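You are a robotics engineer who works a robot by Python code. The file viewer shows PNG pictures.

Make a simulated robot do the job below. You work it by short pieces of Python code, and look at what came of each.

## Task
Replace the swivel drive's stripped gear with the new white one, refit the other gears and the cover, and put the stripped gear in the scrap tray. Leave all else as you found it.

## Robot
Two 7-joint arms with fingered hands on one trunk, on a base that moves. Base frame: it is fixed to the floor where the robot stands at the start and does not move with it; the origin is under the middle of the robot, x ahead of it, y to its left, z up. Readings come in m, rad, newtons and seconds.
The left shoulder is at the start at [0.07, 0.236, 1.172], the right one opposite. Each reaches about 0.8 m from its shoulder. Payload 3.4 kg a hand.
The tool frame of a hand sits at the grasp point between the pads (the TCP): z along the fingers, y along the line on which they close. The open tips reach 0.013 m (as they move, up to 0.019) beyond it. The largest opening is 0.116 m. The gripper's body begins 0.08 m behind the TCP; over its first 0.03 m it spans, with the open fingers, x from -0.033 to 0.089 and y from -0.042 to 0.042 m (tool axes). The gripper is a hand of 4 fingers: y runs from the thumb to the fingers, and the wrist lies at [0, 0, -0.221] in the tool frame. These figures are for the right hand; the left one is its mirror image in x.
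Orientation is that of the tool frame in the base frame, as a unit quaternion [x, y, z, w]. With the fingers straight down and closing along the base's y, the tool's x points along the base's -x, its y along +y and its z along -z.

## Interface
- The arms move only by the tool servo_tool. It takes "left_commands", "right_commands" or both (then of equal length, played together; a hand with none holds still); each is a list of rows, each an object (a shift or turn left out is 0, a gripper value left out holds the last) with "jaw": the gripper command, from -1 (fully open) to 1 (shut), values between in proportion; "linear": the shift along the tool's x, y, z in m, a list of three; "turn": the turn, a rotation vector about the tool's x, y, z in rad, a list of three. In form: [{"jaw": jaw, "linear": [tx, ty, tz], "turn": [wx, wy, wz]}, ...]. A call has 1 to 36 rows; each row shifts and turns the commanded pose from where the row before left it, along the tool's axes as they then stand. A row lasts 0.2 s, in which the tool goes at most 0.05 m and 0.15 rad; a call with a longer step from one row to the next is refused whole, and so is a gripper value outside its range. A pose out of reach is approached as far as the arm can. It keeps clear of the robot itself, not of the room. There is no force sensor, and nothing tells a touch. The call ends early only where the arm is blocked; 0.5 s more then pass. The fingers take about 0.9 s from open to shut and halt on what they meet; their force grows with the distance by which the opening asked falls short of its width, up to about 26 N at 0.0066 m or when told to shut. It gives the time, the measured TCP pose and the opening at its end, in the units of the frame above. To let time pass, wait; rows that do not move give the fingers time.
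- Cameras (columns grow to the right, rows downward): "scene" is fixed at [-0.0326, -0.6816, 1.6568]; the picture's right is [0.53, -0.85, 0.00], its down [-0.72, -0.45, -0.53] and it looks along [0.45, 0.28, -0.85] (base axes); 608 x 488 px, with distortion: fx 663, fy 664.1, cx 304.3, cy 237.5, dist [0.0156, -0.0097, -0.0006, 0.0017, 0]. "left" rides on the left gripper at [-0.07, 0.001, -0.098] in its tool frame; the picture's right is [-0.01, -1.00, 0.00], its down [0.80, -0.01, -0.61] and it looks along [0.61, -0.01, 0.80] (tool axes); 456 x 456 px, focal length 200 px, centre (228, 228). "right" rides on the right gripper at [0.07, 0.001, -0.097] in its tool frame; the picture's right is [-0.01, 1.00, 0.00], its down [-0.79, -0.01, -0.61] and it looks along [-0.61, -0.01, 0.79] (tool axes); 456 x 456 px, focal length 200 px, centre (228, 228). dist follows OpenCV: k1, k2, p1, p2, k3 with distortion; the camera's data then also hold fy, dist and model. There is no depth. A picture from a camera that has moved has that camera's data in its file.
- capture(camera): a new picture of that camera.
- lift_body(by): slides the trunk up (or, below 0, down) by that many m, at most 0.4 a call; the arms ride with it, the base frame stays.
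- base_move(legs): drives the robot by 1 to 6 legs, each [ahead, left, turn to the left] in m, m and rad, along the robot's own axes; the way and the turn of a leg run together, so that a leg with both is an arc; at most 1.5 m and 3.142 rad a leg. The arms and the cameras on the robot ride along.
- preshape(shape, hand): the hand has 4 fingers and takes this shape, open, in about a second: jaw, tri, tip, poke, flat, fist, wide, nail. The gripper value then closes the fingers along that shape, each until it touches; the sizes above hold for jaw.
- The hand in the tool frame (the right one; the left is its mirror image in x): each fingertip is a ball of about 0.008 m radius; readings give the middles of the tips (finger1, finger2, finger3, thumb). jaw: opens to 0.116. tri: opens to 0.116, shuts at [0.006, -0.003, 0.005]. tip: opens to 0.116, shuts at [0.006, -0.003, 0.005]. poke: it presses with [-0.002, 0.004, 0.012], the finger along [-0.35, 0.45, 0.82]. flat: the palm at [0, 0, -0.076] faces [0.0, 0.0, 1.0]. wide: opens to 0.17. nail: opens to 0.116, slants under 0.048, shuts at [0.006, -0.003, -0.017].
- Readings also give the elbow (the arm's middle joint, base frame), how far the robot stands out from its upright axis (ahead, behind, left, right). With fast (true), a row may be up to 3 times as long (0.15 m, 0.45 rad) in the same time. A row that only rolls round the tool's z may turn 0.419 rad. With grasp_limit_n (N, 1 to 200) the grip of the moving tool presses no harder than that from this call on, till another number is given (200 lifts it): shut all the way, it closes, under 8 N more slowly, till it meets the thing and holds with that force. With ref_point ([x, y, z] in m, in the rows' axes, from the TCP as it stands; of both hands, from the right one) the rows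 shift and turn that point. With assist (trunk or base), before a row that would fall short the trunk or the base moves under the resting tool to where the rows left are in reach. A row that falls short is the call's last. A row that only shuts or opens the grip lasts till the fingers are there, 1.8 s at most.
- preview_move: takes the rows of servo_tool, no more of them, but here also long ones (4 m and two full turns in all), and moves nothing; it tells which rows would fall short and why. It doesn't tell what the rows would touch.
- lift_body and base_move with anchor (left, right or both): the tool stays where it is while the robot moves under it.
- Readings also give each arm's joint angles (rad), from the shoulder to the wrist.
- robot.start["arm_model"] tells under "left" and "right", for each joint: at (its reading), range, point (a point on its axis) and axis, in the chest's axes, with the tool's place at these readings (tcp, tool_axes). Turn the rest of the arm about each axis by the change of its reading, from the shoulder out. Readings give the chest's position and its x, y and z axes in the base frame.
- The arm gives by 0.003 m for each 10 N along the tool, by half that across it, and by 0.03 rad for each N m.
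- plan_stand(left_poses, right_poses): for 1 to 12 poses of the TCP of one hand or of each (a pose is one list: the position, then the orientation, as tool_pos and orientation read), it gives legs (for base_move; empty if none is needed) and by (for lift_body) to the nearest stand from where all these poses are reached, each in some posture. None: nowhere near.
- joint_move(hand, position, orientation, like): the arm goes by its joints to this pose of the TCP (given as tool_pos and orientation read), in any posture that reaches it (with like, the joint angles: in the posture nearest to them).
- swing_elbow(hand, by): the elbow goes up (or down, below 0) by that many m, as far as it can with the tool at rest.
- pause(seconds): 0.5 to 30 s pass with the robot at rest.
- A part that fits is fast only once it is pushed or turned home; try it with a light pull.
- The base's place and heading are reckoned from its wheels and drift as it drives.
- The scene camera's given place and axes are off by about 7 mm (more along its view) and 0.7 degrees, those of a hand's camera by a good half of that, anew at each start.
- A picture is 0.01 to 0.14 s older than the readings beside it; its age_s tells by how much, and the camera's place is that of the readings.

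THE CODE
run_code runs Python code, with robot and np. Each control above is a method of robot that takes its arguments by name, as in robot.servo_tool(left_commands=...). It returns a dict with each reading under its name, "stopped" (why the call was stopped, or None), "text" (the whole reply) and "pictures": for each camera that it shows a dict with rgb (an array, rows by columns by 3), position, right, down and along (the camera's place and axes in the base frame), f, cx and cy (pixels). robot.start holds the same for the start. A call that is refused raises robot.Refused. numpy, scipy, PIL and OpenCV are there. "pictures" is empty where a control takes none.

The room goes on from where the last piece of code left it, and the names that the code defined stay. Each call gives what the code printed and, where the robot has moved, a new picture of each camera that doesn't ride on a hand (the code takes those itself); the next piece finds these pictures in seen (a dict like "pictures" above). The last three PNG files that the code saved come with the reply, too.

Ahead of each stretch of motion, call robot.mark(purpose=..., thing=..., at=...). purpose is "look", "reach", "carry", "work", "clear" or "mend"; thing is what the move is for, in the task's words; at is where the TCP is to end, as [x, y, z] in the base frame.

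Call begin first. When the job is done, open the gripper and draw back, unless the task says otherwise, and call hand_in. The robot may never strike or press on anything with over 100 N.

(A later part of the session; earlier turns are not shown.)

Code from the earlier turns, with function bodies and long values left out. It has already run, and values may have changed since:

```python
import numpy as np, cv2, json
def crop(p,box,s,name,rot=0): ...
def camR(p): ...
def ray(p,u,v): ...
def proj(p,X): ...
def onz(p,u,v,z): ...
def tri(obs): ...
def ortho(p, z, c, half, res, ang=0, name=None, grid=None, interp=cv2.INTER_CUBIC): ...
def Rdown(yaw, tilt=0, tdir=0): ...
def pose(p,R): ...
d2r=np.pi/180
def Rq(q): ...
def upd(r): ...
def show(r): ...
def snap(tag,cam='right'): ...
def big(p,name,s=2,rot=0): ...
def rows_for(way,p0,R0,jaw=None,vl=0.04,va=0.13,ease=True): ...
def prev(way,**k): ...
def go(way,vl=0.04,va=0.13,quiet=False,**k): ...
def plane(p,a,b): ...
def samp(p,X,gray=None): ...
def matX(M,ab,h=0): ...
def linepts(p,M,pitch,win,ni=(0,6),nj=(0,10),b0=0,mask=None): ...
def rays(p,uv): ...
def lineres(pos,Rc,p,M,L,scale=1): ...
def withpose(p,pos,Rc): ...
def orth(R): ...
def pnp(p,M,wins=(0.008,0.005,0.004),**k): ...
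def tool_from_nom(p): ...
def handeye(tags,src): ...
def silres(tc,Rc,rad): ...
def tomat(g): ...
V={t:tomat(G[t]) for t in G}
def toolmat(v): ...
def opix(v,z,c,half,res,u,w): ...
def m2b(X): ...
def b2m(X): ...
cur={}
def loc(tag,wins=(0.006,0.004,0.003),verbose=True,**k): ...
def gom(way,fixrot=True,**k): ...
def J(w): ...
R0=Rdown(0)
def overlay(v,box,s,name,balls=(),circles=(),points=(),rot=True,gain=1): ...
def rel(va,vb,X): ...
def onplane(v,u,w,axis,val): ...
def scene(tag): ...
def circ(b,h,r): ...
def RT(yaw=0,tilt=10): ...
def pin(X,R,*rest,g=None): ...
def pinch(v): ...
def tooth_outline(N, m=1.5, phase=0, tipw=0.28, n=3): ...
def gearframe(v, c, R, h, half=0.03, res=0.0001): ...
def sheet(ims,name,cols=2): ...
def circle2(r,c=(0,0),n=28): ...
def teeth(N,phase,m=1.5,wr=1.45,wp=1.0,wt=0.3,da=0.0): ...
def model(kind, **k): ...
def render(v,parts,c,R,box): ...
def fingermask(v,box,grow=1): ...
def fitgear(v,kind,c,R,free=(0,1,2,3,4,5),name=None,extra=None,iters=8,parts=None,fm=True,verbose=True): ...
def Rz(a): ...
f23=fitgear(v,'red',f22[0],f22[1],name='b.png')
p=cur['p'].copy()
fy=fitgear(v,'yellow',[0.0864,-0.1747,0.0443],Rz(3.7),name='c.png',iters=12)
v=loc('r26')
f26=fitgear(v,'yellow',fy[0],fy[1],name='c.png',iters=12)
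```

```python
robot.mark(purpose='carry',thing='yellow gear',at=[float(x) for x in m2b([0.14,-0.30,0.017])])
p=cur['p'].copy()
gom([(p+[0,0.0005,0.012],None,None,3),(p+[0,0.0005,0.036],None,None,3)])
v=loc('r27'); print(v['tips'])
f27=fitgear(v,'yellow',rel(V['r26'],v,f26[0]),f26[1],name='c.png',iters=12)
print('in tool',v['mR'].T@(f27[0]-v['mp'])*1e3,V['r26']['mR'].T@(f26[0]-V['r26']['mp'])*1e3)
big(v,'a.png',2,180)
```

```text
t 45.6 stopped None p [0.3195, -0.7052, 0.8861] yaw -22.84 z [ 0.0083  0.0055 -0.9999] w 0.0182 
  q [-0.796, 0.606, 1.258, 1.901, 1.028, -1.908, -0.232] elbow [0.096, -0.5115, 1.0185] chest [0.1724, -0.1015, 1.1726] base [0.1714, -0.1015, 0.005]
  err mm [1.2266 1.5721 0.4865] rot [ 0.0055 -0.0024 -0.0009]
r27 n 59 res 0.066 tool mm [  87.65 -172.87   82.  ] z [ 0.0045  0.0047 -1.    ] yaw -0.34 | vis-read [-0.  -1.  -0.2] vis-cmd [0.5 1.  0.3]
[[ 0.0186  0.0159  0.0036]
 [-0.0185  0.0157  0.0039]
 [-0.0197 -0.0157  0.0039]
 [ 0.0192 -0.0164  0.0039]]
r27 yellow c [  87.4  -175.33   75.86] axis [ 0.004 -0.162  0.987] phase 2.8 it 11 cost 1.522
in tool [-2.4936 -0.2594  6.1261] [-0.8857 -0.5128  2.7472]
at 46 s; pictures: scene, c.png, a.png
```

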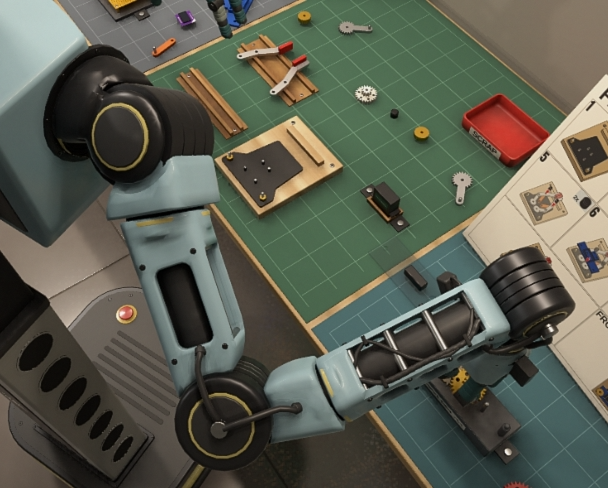

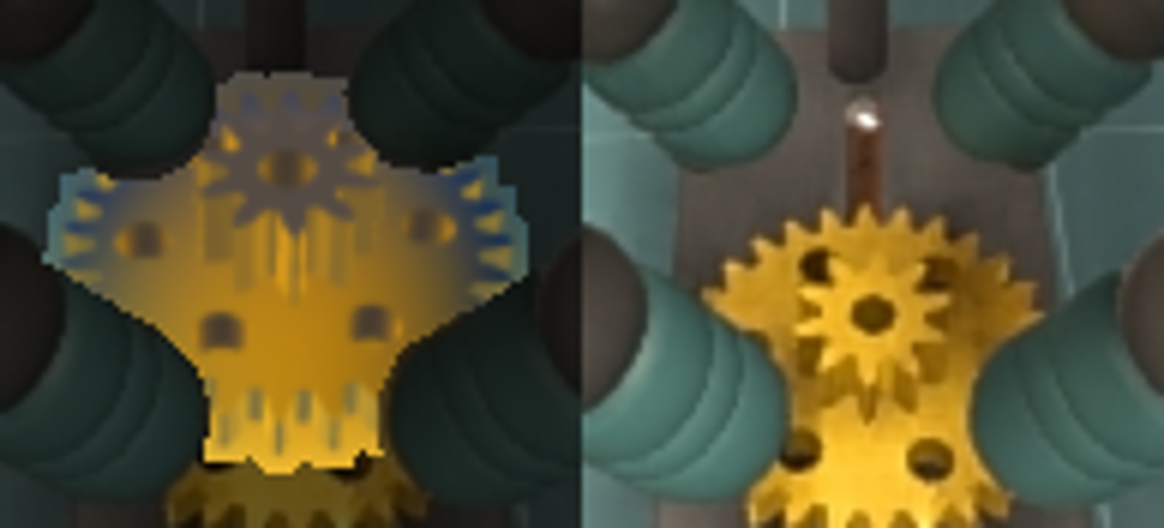

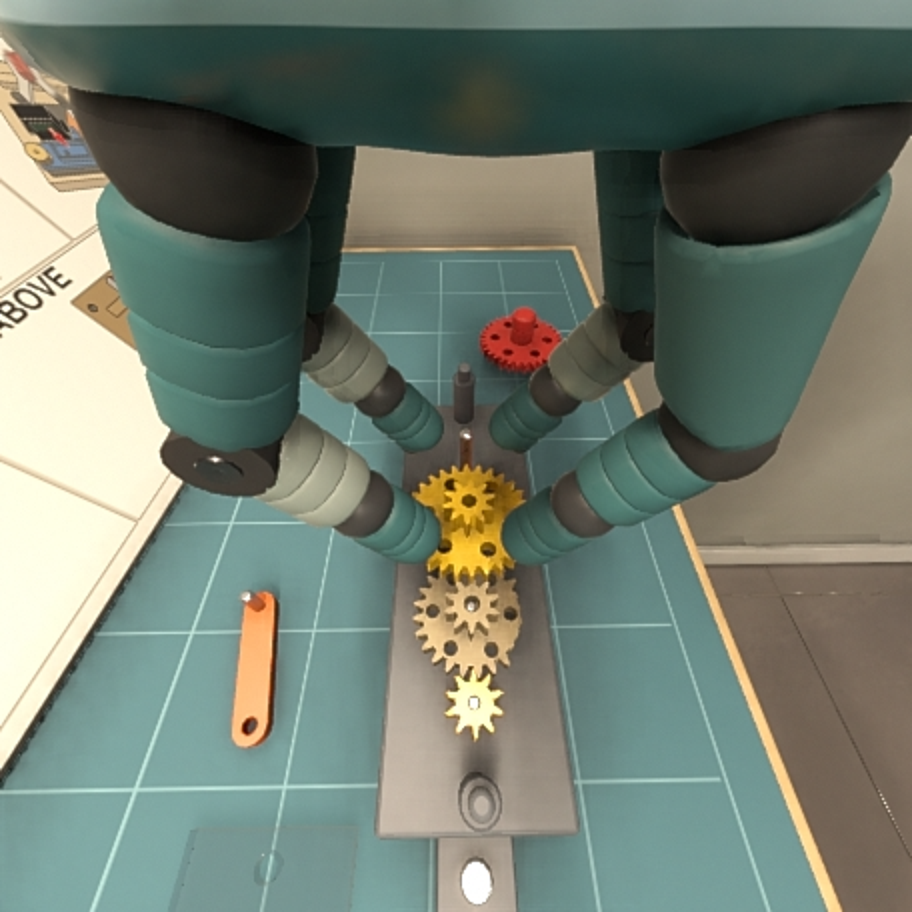

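```python
best=None
for h in (0.048,0.052,0.056):
    f=fitgear(v,'yellow',[0.0864,-0.1745,h],Rz(2),iters=12)
    if best is None or f[2]<best[2]: best=f
f27=fitgear(v,'yellow',best[0],best[1],name='c.png')
crop(v,(170,130,270,240),9,'b.png',180)
crop(scene('s5'),(420,350,510,440),10,'a.png')
```

```text
r27 yellow c [  87.39 -174.35   51.08] axis [-0.083 -0.112  0.99 ] phase -3.0 it 11 cost 1.127
r27 yellow c [  86.47 -174.81   51.35] axis [ 0.015 -0.037  0.999] phase -5.7 it 11 cost 0.862
r27 yellow c [  84.77 -176.94   49.27] axis [0.149 0.056 0.987] phase 1.5 it 11 cost 1.446
r27 yellow c [  86.47 -174.75   51.44] axis [ 0.014 -0.039  0.999] phase -5.8 it 7 cost 0.864
at 46 s; pictures: c.png, b.png, a.png
```

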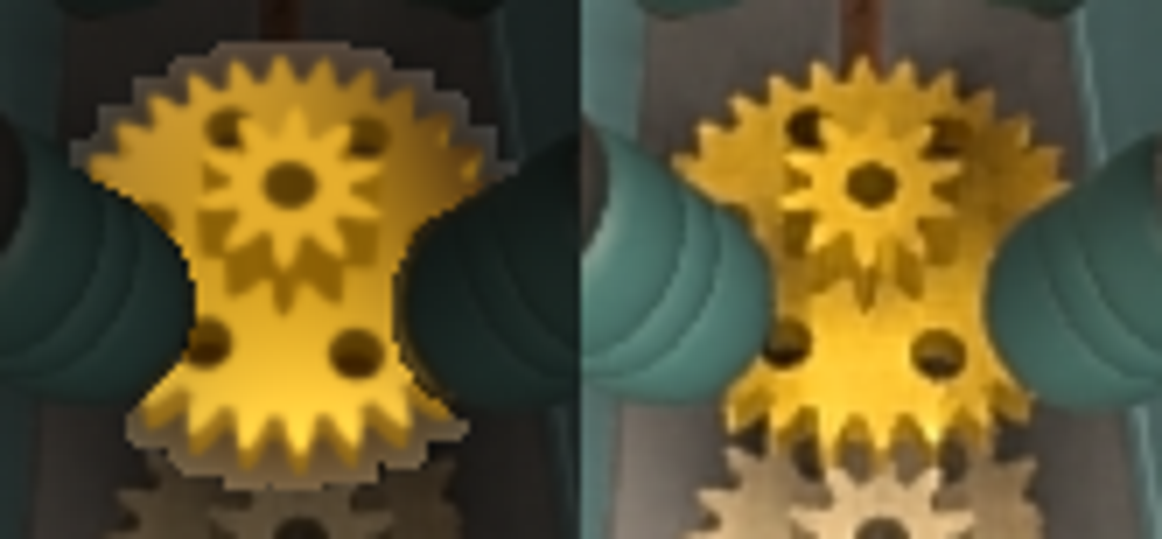

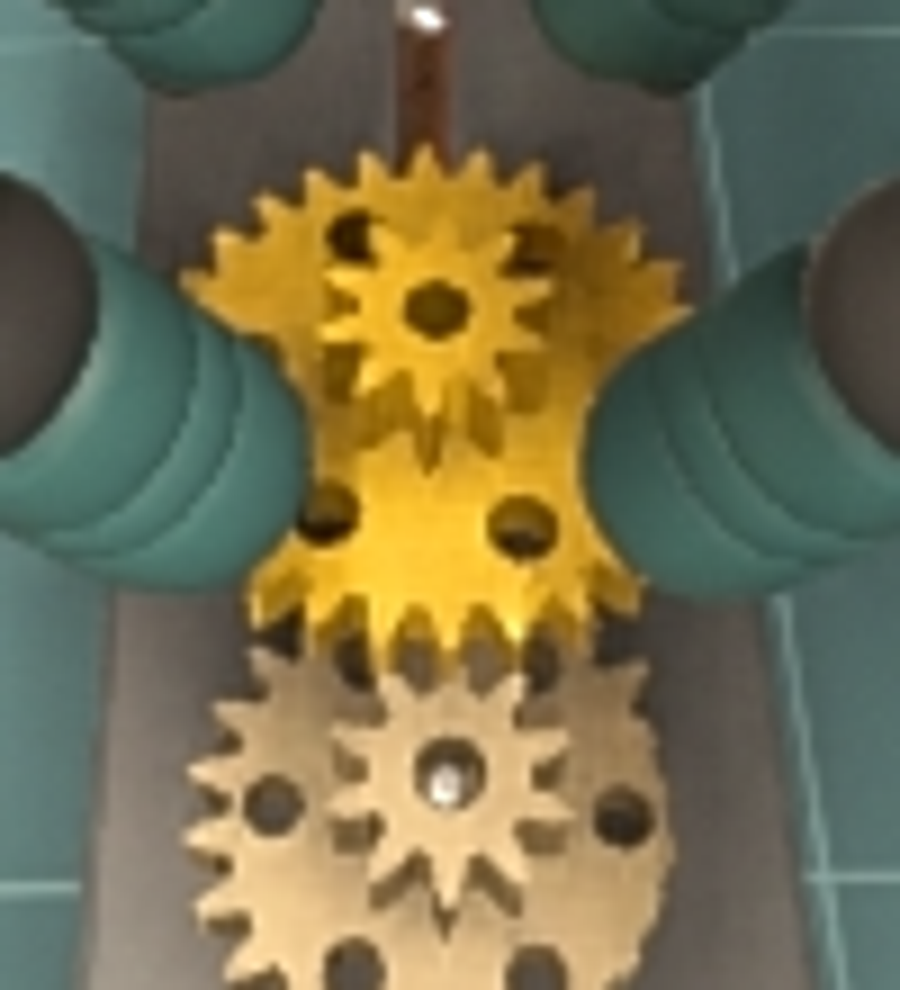

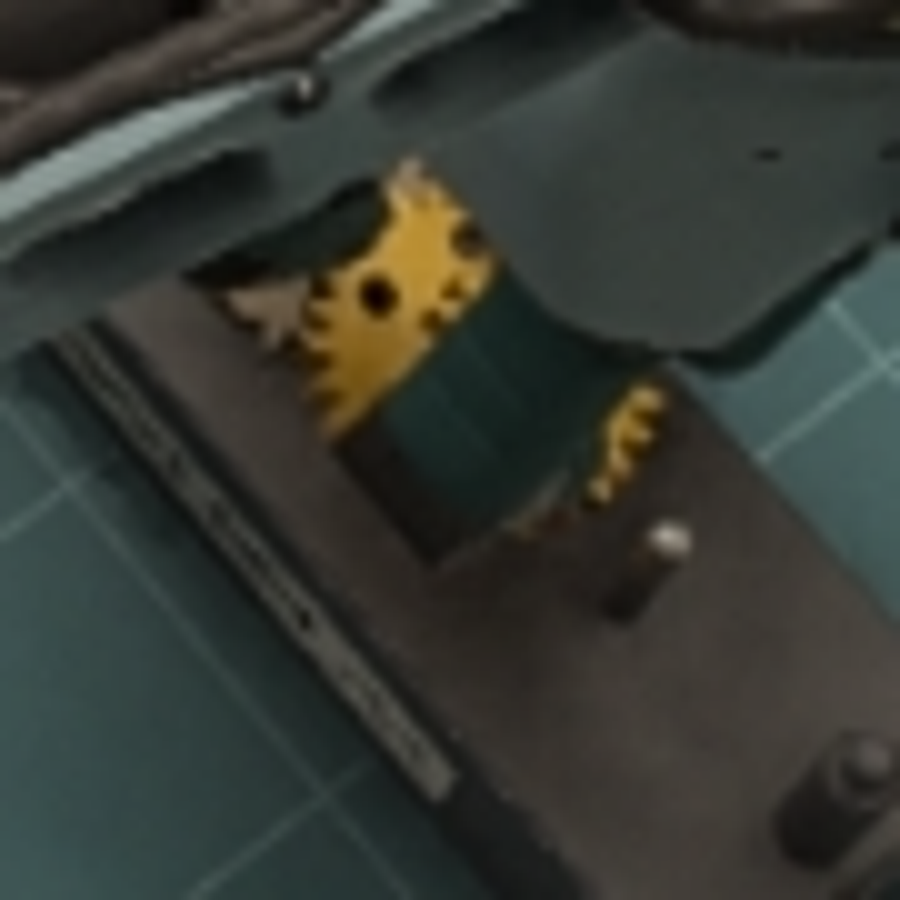

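```python
robot.mark(purpose='mend',thing='yellow gear',at=[float(x) for x in m2b([0.0864,-0.1747,0.0527])])
gom([([0.0866,-0.1745,0.072],R0,J(0.046),2),([0.0866,-0.1750,0.0525],R0,None,2)])
v=loc('r28'); print([((v['mp']+v['mR']@t)*1e3).round(1) for t in v['tips']])
f28=fitgear(v,'yellow',f27[0],f27[1],name='c.png',iters=10)
overlay(v,(140,80,300,250),6,'a.png',balls=[(v['mp']+v['mR']@t,0.0075) for t in v['tips']])
```

```text
t 47.2 stopped None p [0.3169, -0.7084, 0.8552] yaw -22.43 z [-0.0011  0.0017 -1.    ] w 0.0457 
  q [-0.794, 0.583, 1.19, 1.861, 0.984, -1.829, -0.264] elbow [0.0945, -0.5068, 1.0159] chest [0.1724, -0.1015, 1.1726] base [0.1713, -0.1015, 0.005]
  err mm [ 0.4167 -0.0616 -0.9166] rot [0.0043 0.001  0.0003]
r28 n 50 res 0.080 tool mm [  86.85 -176.28   52.05] z [-0.0027 -0.0015 -1.    ] yaw 0.13 | vis-read [ 0.3 -0.4  0.8] vis-cmd [ 0.7 -0.3 -0.2]
[array([ 117.1, -157.5,   47.5]), array([ 118.2, -194.8,   47. ]), array([  55.4, -195.6,   47.1]), array([  55.4, -157.3,   47.6])]
r28 yellow c [  86.4  -174.78   51.28] axis [ 0.012 -0.038  0.999] phase -5.8 it 9 cost 0.766
at 47 s; pictures: scene, c.png, a.png
```

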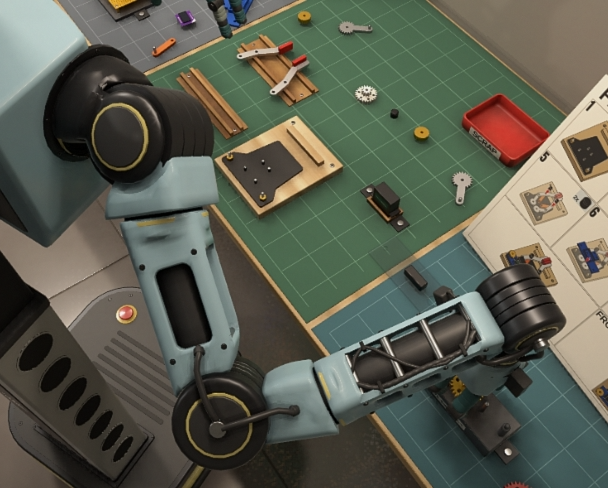

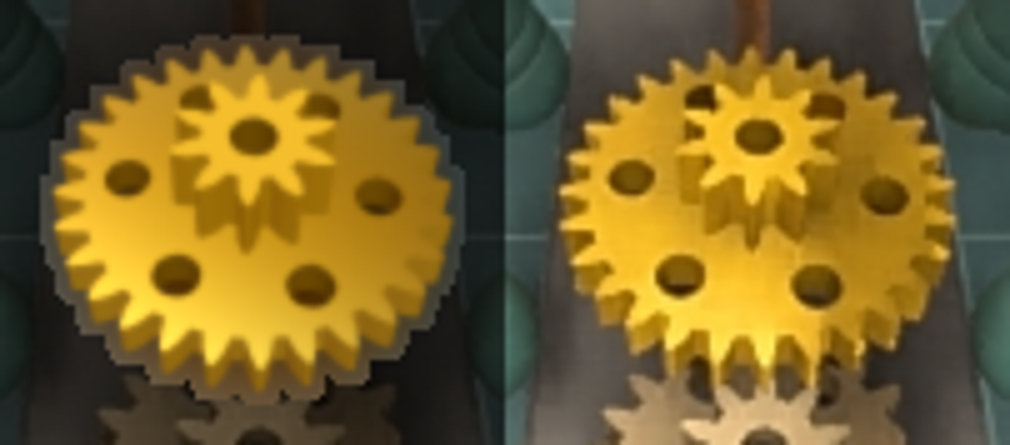

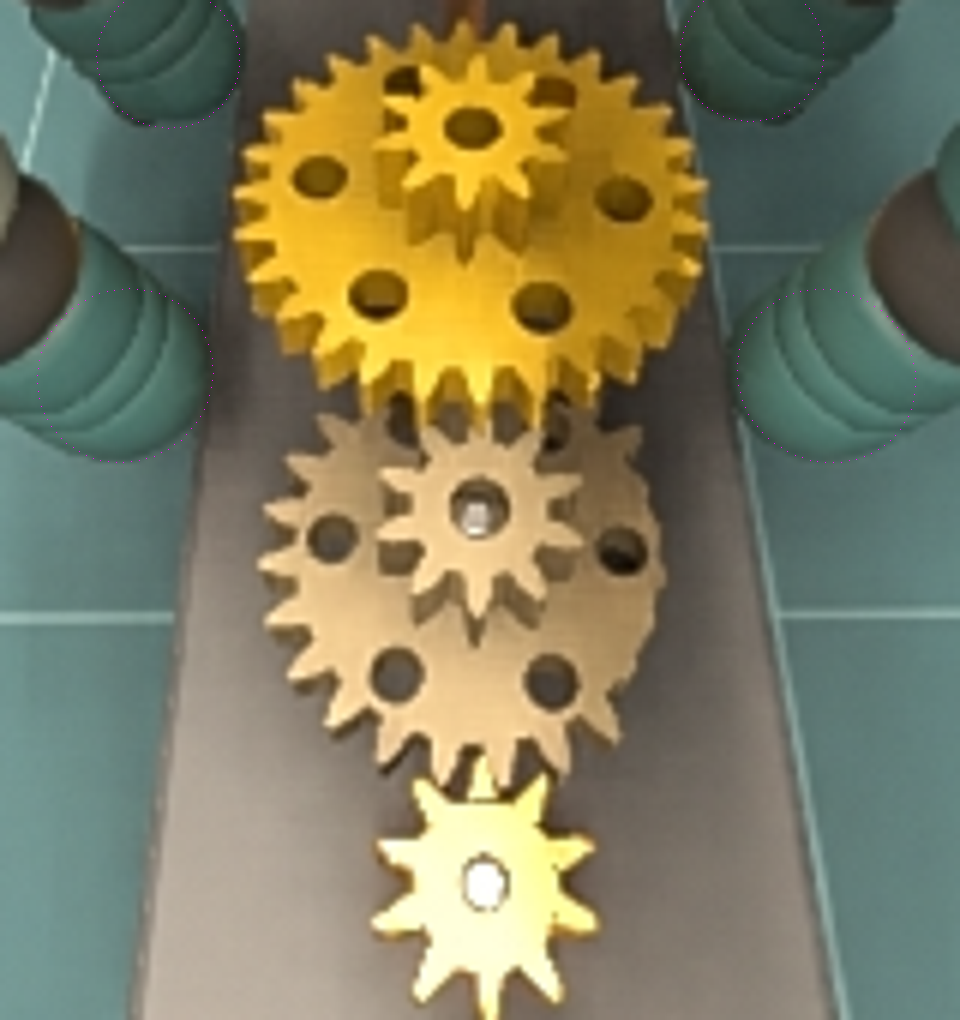

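```python
gom([([0.0865,-0.1749,0.0523],R0,J(0.038),1),([0.0865,-0.1749,0.0523],R0,J(0.018),1)],grasp_limit_n=10)
v=loc('r29'); print(v['tips'],[((v['mp']+v['mR']@t)*1e3).round(1) for t in v['tips']])
f29=fitgear(v,'yellow',f28[0],f28[1],name='c.png',iters=10)
def intool(v,f): return (v['mR'].T@(f[0]-v['mp'])*1e3).round(2),(v['mR'].T@f[1][:,2]).round(3)
print(intool(v,f29))
```

```text
t 48.4 stopped None p [0.3174, -0.7078, 0.8563] yaw -22.43 z [ 0.  0. -1.] w 0.0305 
  q [-0.794, 0.578, 1.19, 1.868, 0.984, -1.831, -0.26] elbow [0.0945, -0.5079, 1.0153] chest [0.1725, -0.1017, 1.1726] base [0.1713, -0.1015, 0.005]
  err mm [ 0.713  -0.8675 -0.0625] rot [0.0024 0.003  0.0025]
r29 n 51 res 0.040 tool mm [  86.56 -175.17   52.04] z [-0.0017 -0.001  -1.    ] yaw 0.15 | vis-read [-0.2 -0.1 -0.4] vis-cmd [ 0.8 -0.6 -0.4]
[[ 0.0187  0.0204  0.0048]
 [-0.0191  0.0199  0.004 ]
 [-0.0189 -0.0214  0.0036]
 [ 0.0188 -0.021   0.0025]] [array([ 106.9, -156.4,   47.2]), array([ 106.5, -194.2,   48. ]), array([  65.2, -194.1,   48.5]), array([  65.5, -156.4,   49.6])]
r29 yellow c [  86.19 -174.77   51.5 ] axis [-0.001 -0.013  1.   ] phase -4.1 it 9 cost 0.757
(array([ 0.4 , -0.36,  0.54]), array([-0.014, -0.003, -1.   ]))
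at 48 s; pictures: scene, c.png
```

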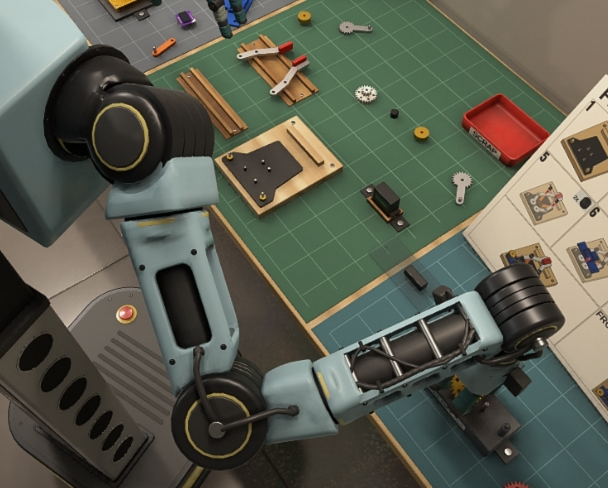

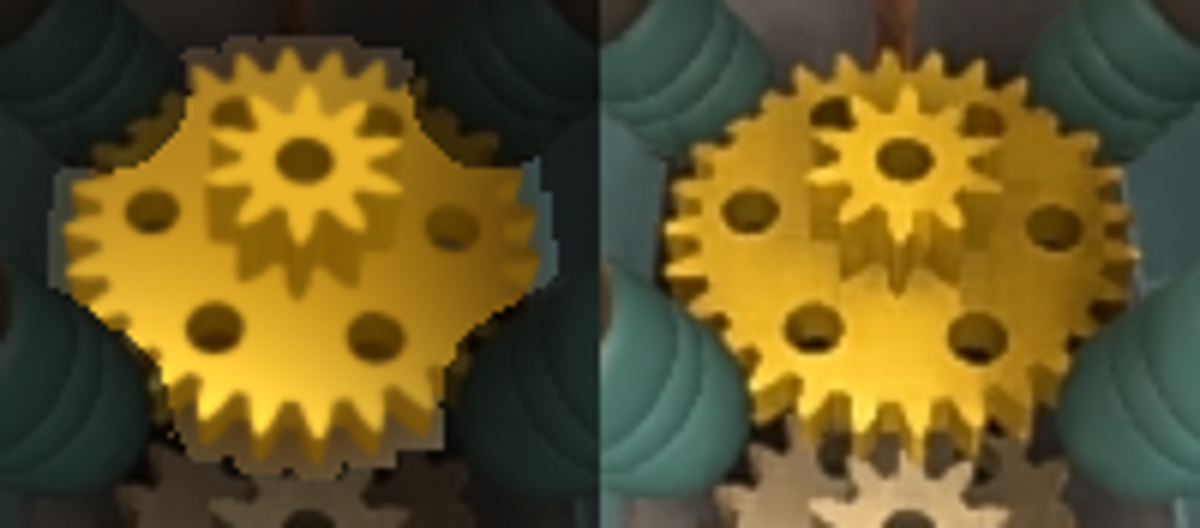

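```python
robot.mark(purpose='carry',thing='yellow gear',at=[float(x) for x in m2b([0.14,-0.30,0.015])])
p=cur['p'].copy()
gom([(p+[-0.0003,0.0003,0.009],None,None,3)])
v=loc('r30'); print(v['tips'])
def track(va,fa,vb,kind,**k): 
    f=fitgear(vb,kind,rel(va,vb,fa[0]),vb['mR']@va['mR'].T@fa[1],**k); print('  in tool',intool(vb,f)); return f
f30=track(V['r29'],f29,v,'yellow',name='c.png',iters=10)
```

```text
t 49.5 stopped None p [0.3174, -0.7065, 0.8639] yaw -22.43 z [ 0.  0. -1.] w 0.0305 
  q [-0.798, 0.579, 1.211, 1.888, 0.995, -1.855, -0.251] elbow [0.096, -0.5055, 1.0155] chest [0.1719, -0.103, 1.1724] base [0.1714, -0.1016, 0.005]
  err mm [ 0.8747  0.0402 -1.4625] rot [0.0024 0.003  0.0025]
r30 n 53 res 0.086 tool mm [  85.72 -174.25   60.51] z [ 0.0008 -0.003  -1.    ] yaw 0.08 | vis-read [-0.5 -0.3  0.5] vis-cmd [ 0.3  0.  -0.9]
[[ 0.0187  0.0204  0.0048]
 [-0.0193  0.0212  0.0037]
 [-0.0189 -0.0214  0.0036]
 [ 0.0176 -0.0198  0.0037]]
r30 yellow c [  85.94 -174.09   60.16] axis [-0.013  0.002  1.   ] phase -3.5 it 9 cost 0.771
  in tool (array([0.16, 0.22, 0.36]), array([-0.001, -0.013, -1.   ]))
at 50 s; pictures: scene, c.png
```

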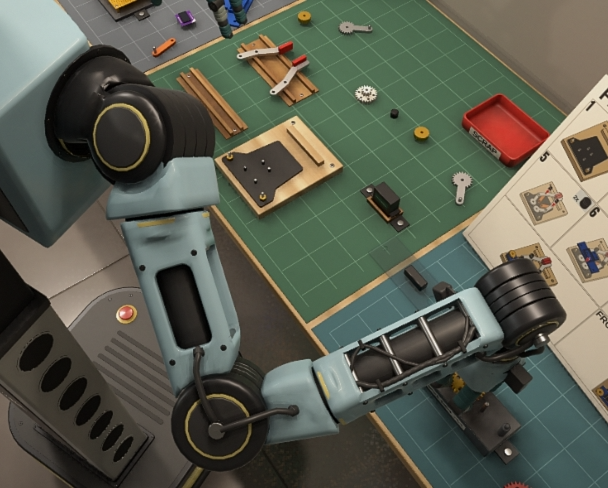

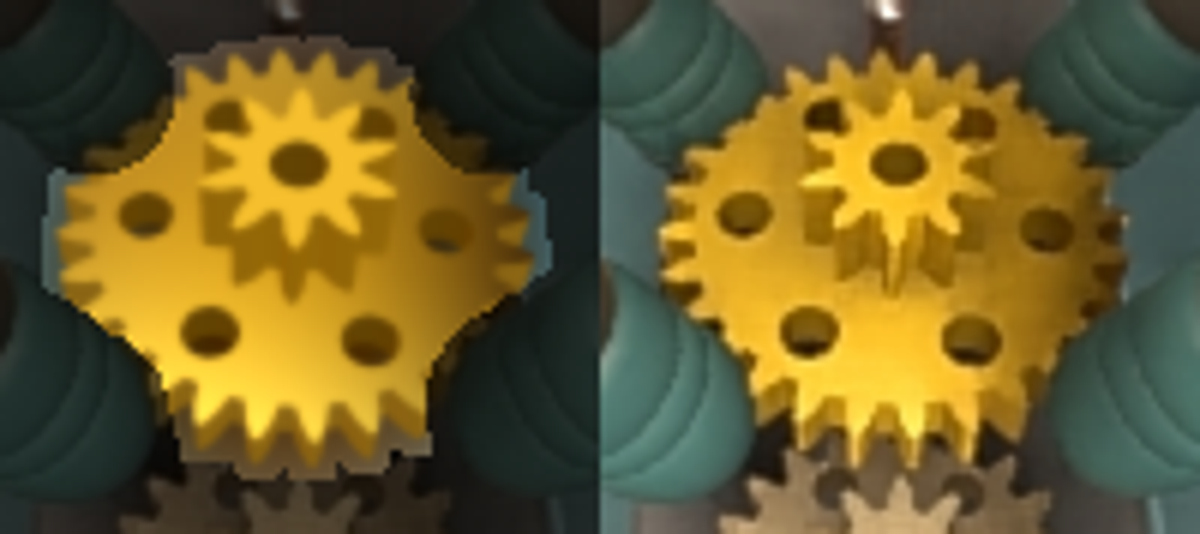

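```python
p=cur['p'].copy()
gom([(p+[0.0005,0,0.022],None,None,2),([0.125,-0.235,0.085],R0),([0.14,-0.295,0.06],R0),([0.14,-0.30,0.022],R0,None,2)])
v=loc('r31'); print(v['tips'])
f31=track(V['r30'],f30,v,'yellow',name='c.png',iters=10)
big(v,'a.png',2,180)
crop(scene('s6'),(390,310,540,480),6,'b.png')
```

```text
t 51.7 stopped None p [0.32, -0.8416, 0.8287] yaw -22.43 z [-0.0011  0.0017 -1.    ] w 0.0299 
  q [-0.674, 0.97, 1.066, 1.084, 1.031, -1.595, -0.579] elbow [0.1667, -0.5775, 1.0616] chest [0.1725, -0.101, 1.1721] base [0.1713, -0.1015, 0.005]
  err mm [1.683  1.8986 1.8511] rot [0.001  0.0045 0.0039]
r31 n 32 res 0.081 tool mm [ 139.32 -298.41   24.91] z [-0.0037  0.0002 -1.    ] yaw 0.15 | vis-read [-1.2 -0.8  0.1] vis-cmd [-0.4  1.6  2. ]
[[ 0.0187  0.0204  0.0048]
 [-0.019   0.02    0.0034]
 [-0.0189 -0.0214  0.0036]
 [ 0.019  -0.0213  0.0038]]
r31 yellow c [ 138.84 -297.58   24.71] axis [-0.003  0.     1.   ] phase -4.7 it 9 cost 0.845
  in tool (array([ 0.83, -0.47,  0.2 ]), array([ 0.   , -0.007, -1.   ]))
at 52 s; pictures: scene, c.png, a.png, b.png
```

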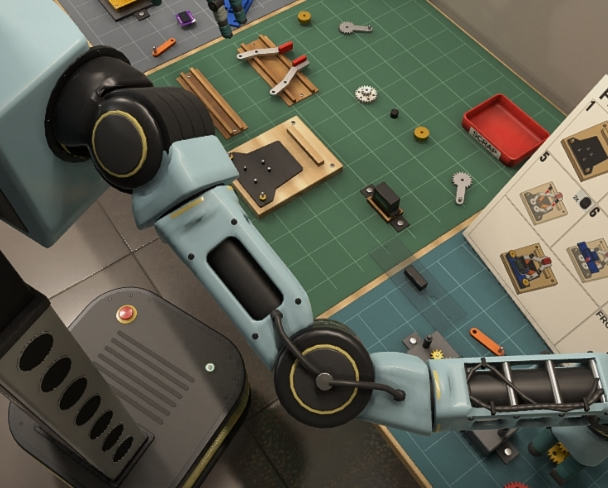

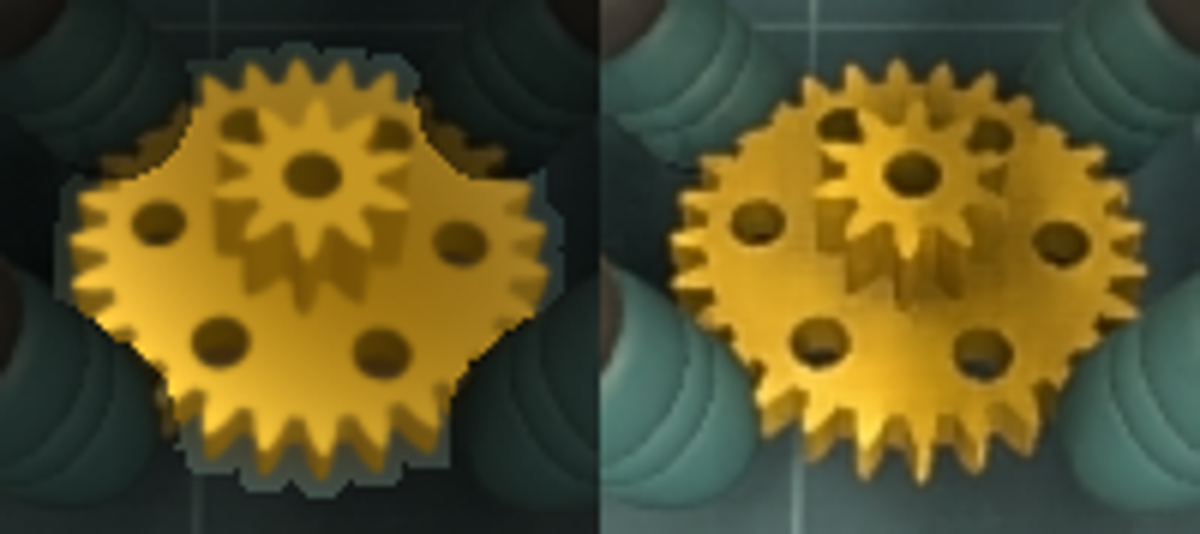

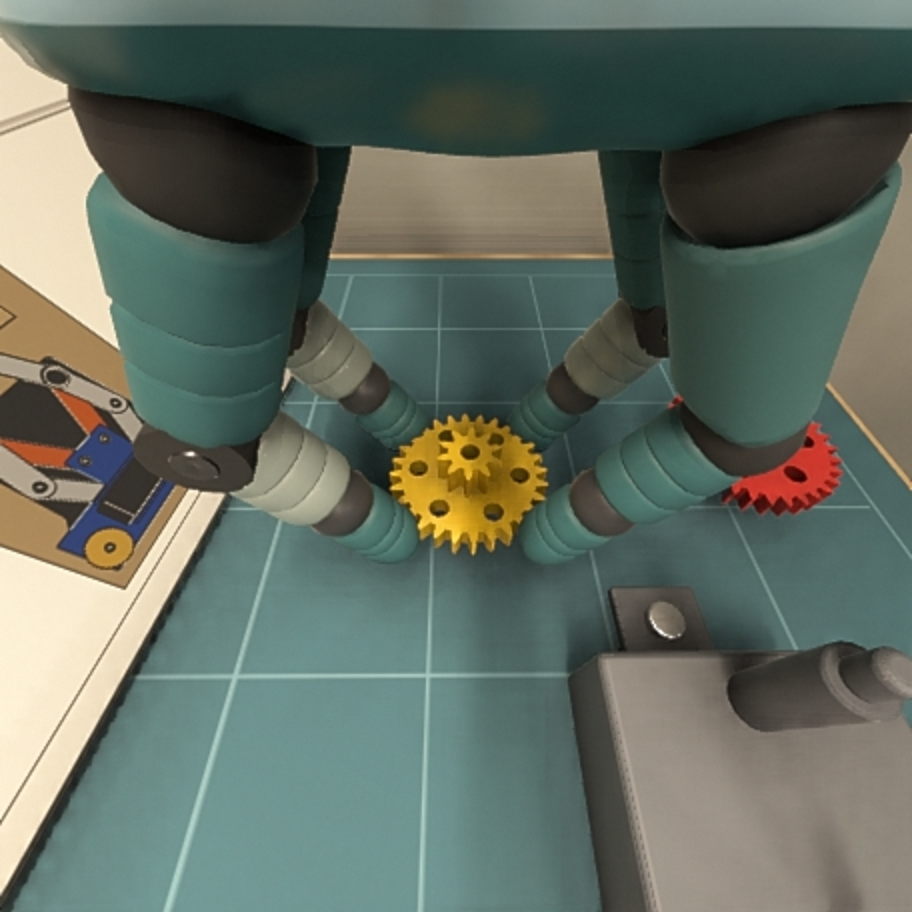

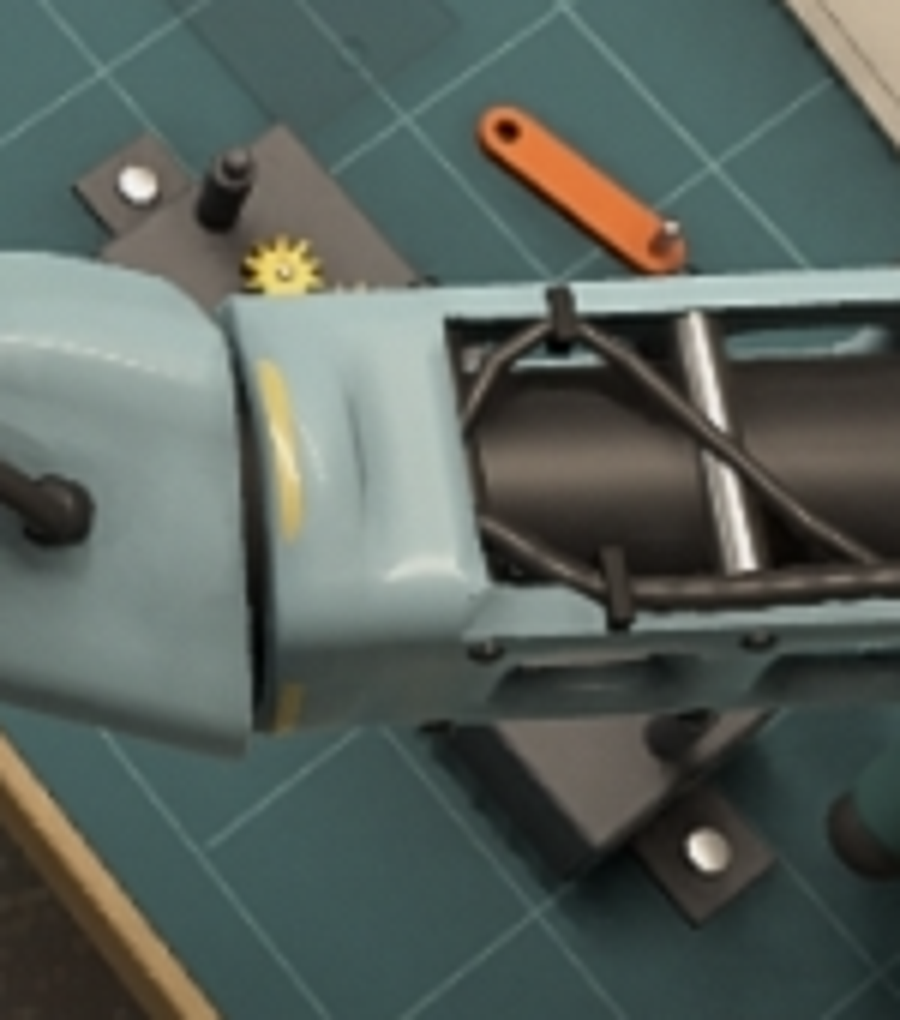

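```python
p=cur['p'].copy()
gom([(p+[0,0,-0.0103],None,None,3)])
v=loc('r32'); print(v['tips'])
f32=track(V['r31'],f31,v,'yellow',name='c.png',iters=10)
```

```text
t 52.7 stopped None p [0.321, -0.8418, 0.8176] yaw -22.43 z [ 0.  0. -1.] w 0.0299 
  q [-0.653, 0.969, 1.033, 1.059, 1.03, -1.567, -0.586] elbow [0.167, -0.5725, 1.053] chest [0.1724, -0.1006, 1.1722] base [0.1713, -0.1015, 0.005]
  err mm [2.683  1.6986 1.0511] rot [-0.0007  0.0034  0.0039]
r32 n 33 res 0.073 tool mm [ 139.9  -297.96   14.36] z [-0.0035 -0.0019 -1.    ] yaw 0.12 | vis-read [-1.7 -0.5  0.7] vis-cmd [0.2 2.1 1.7]
[[ 0.0187  0.0204  0.0048]
 [-0.0191  0.0199  0.0036]
 [-0.0184 -0.0222  0.0044]
 [ 0.019  -0.0213  0.0038]]
r32 yellow c [ 139.4  -297.53   13.92] axis [ 0.002 -0.001  1.   ] phase -3.7 it 9 cost 0.874
  in tool (array([ 0.44, -0.5 ,  0.44]), array([-0.003, -0.002, -1.   ]))
at 53 s; pictures: scene, c.png
```

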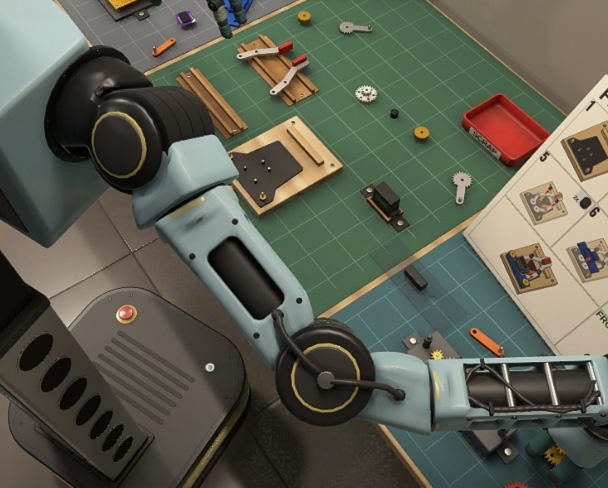

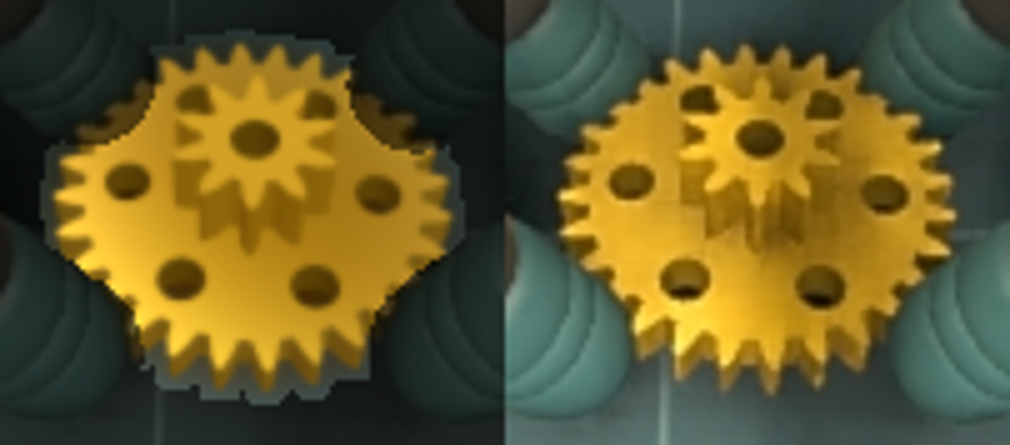

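```python
robot.mark(purpose='clear',thing='yellow gear',at=[float(x) for x in m2b([0.135,-0.29,0.06])])
gom([(cur['p'],None,J(0.047),1)])
v=loc('r33'); print(v['tips'])
f33=track(V['r32'],f32,v,'yellow',name='c.png',iters=10)
big(v,'a.png',2,180)
```

```text
t 54.0 stopped None p [0.3207, -0.8427, 0.8176] yaw -22.43 z [-0.0011  0.0017 -1.    ] w 0.0471 
  q [-0.653, 0.969, 1.031, 1.058, 1.03, -1.566, -0.586] elbow [0.167, -0.5725, 1.053] chest [0.1725, -0.1009, 1.1721] base [0.1713, -0.1015, 0.005]
  err mm [2.383  0.7986 1.0511] rot [0.001  0.0045 0.0039]
r33 n 29 res 0.067 tool mm [ 140.02 -298.22   13.38] z [-0.0024 -0.0013 -1.    ] yaw 0.14 | vis-read [-1.6  0.2 -0.3] vis-cmd [0.3 1.8 0.7]
[[ 0.0188  0.0324  0.0053]
 [-0.0185  0.0324  0.004 ]
 [-0.0188 -0.031   0.004 ]
 [ 0.0176 -0.0311  0.0045]]
r33 yellow c [ 139.46 -297.68   13.54] axis [0.006 0.009 1.   ] phase -1.1 it 9 cost 0.841
  in tool (array([ 0.54, -0.56, -0.16]), array([ 0.007,  0.003, -1.   ]))
at 54 s; pictures: scene, c.png, a.png
```

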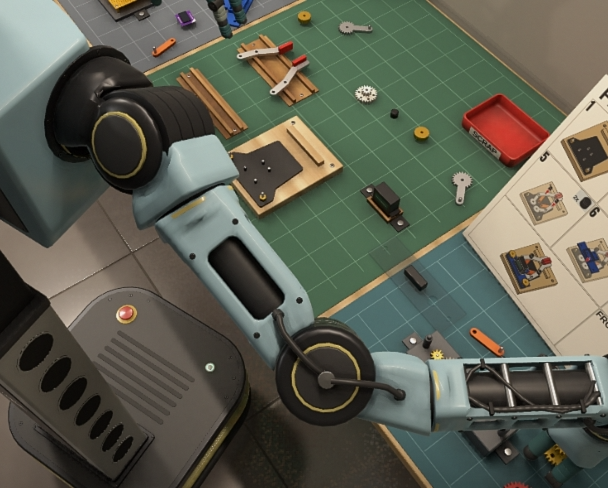

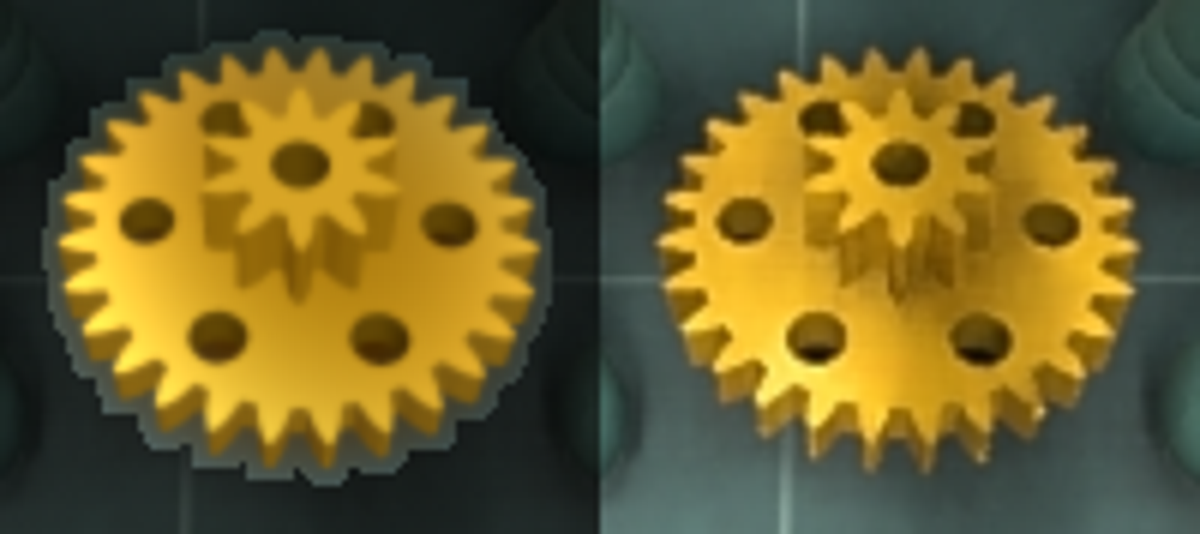

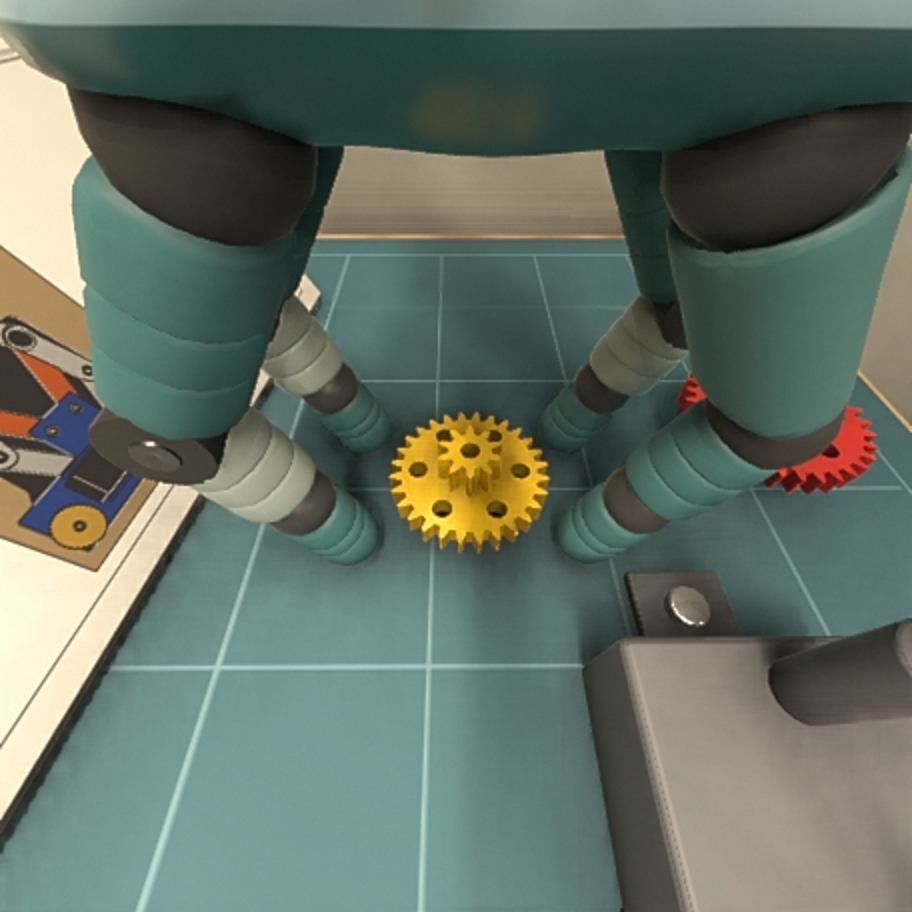

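```python
YEL=f33
fg=fitgear(V['r30'],'white',[0.0864,-0.1455,0.0373],Rz(-3),free=(0,1,2,5),name='c.png',iters=10)
gph=round(np.arctan2(fg[1][1,0],fg[1][0,0])/d2r,1); RG=RT(gph,0)
robot.mark(purpose='reach',thing='stripped gear',at=[float(x) for x in m2b(pin([0.0864,-0.1455,0.0455],RG)[0])])
p=cur['p'].copy()
gom([(p+[0,0,0.022],None,None,1),([0.138,-0.29,0.07],R0),([0.115,-0.235,0.09],R0,J(0.024)),pin([0.0864,-0.152,0.08],RG),pin([0.0864,-0.1455,0.060],RG,None,2)])
v=loc('r34'); print(pinch(v)*1e3,v['tips'])
f34=fitgear(v,'white',fg[0],fg[1],name='c.png',iters=10)
big(v,'a.png',2,180)
crop(v,(170,120,270,260),8,'b.png',180)
```

```text
r30 white c [  85.97 -145.94   36.43] axis [0. 0. 1.] phase -2.8 it 7 cost 0.885
t 56.1 stopped None p [0.3215, -0.6964, 0.8684] yaw -25.16 z [ 0.0072 -0.0002 -1.    ] w 0.0226 
  q [-0.796, 0.571, 1.211, 1.929, 1.002, -1.869, -0.173] elbow [0.0942, -0.5021, 1.0129] chest [0.1715, -0.1018, 1.1721] base [0.1713, -0.1015, 0.005]
  err mm [2.148  2.667  0.2342] rot [-0.0012 -0.001   0.0076]
r34 n 52 res 0.062 tool mm [  86.15 -163.65   64.52] z [ 0.004   0.0002 -1.    ] yaw -2.81 | vis-read [-0.  -0.6  0. ] vis-cmd [1.  2.6 0.3]
[  87.0981 -144.6682   59.5291] [[ 0.0186  0.0205  0.0054]
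 [-0.019   0.0201  0.005 ]
 [-0.0189 -0.0202  0.0048]
 [ 0.0174 -0.0212  0.0052]]
r34 white c [  86.13 -145.85   36.81] axis [0.007 0.    1.   ] phase -2.9 it 9 cost 0.737
at 56 s; pictures: scene, c.png, a.png, b.png
```

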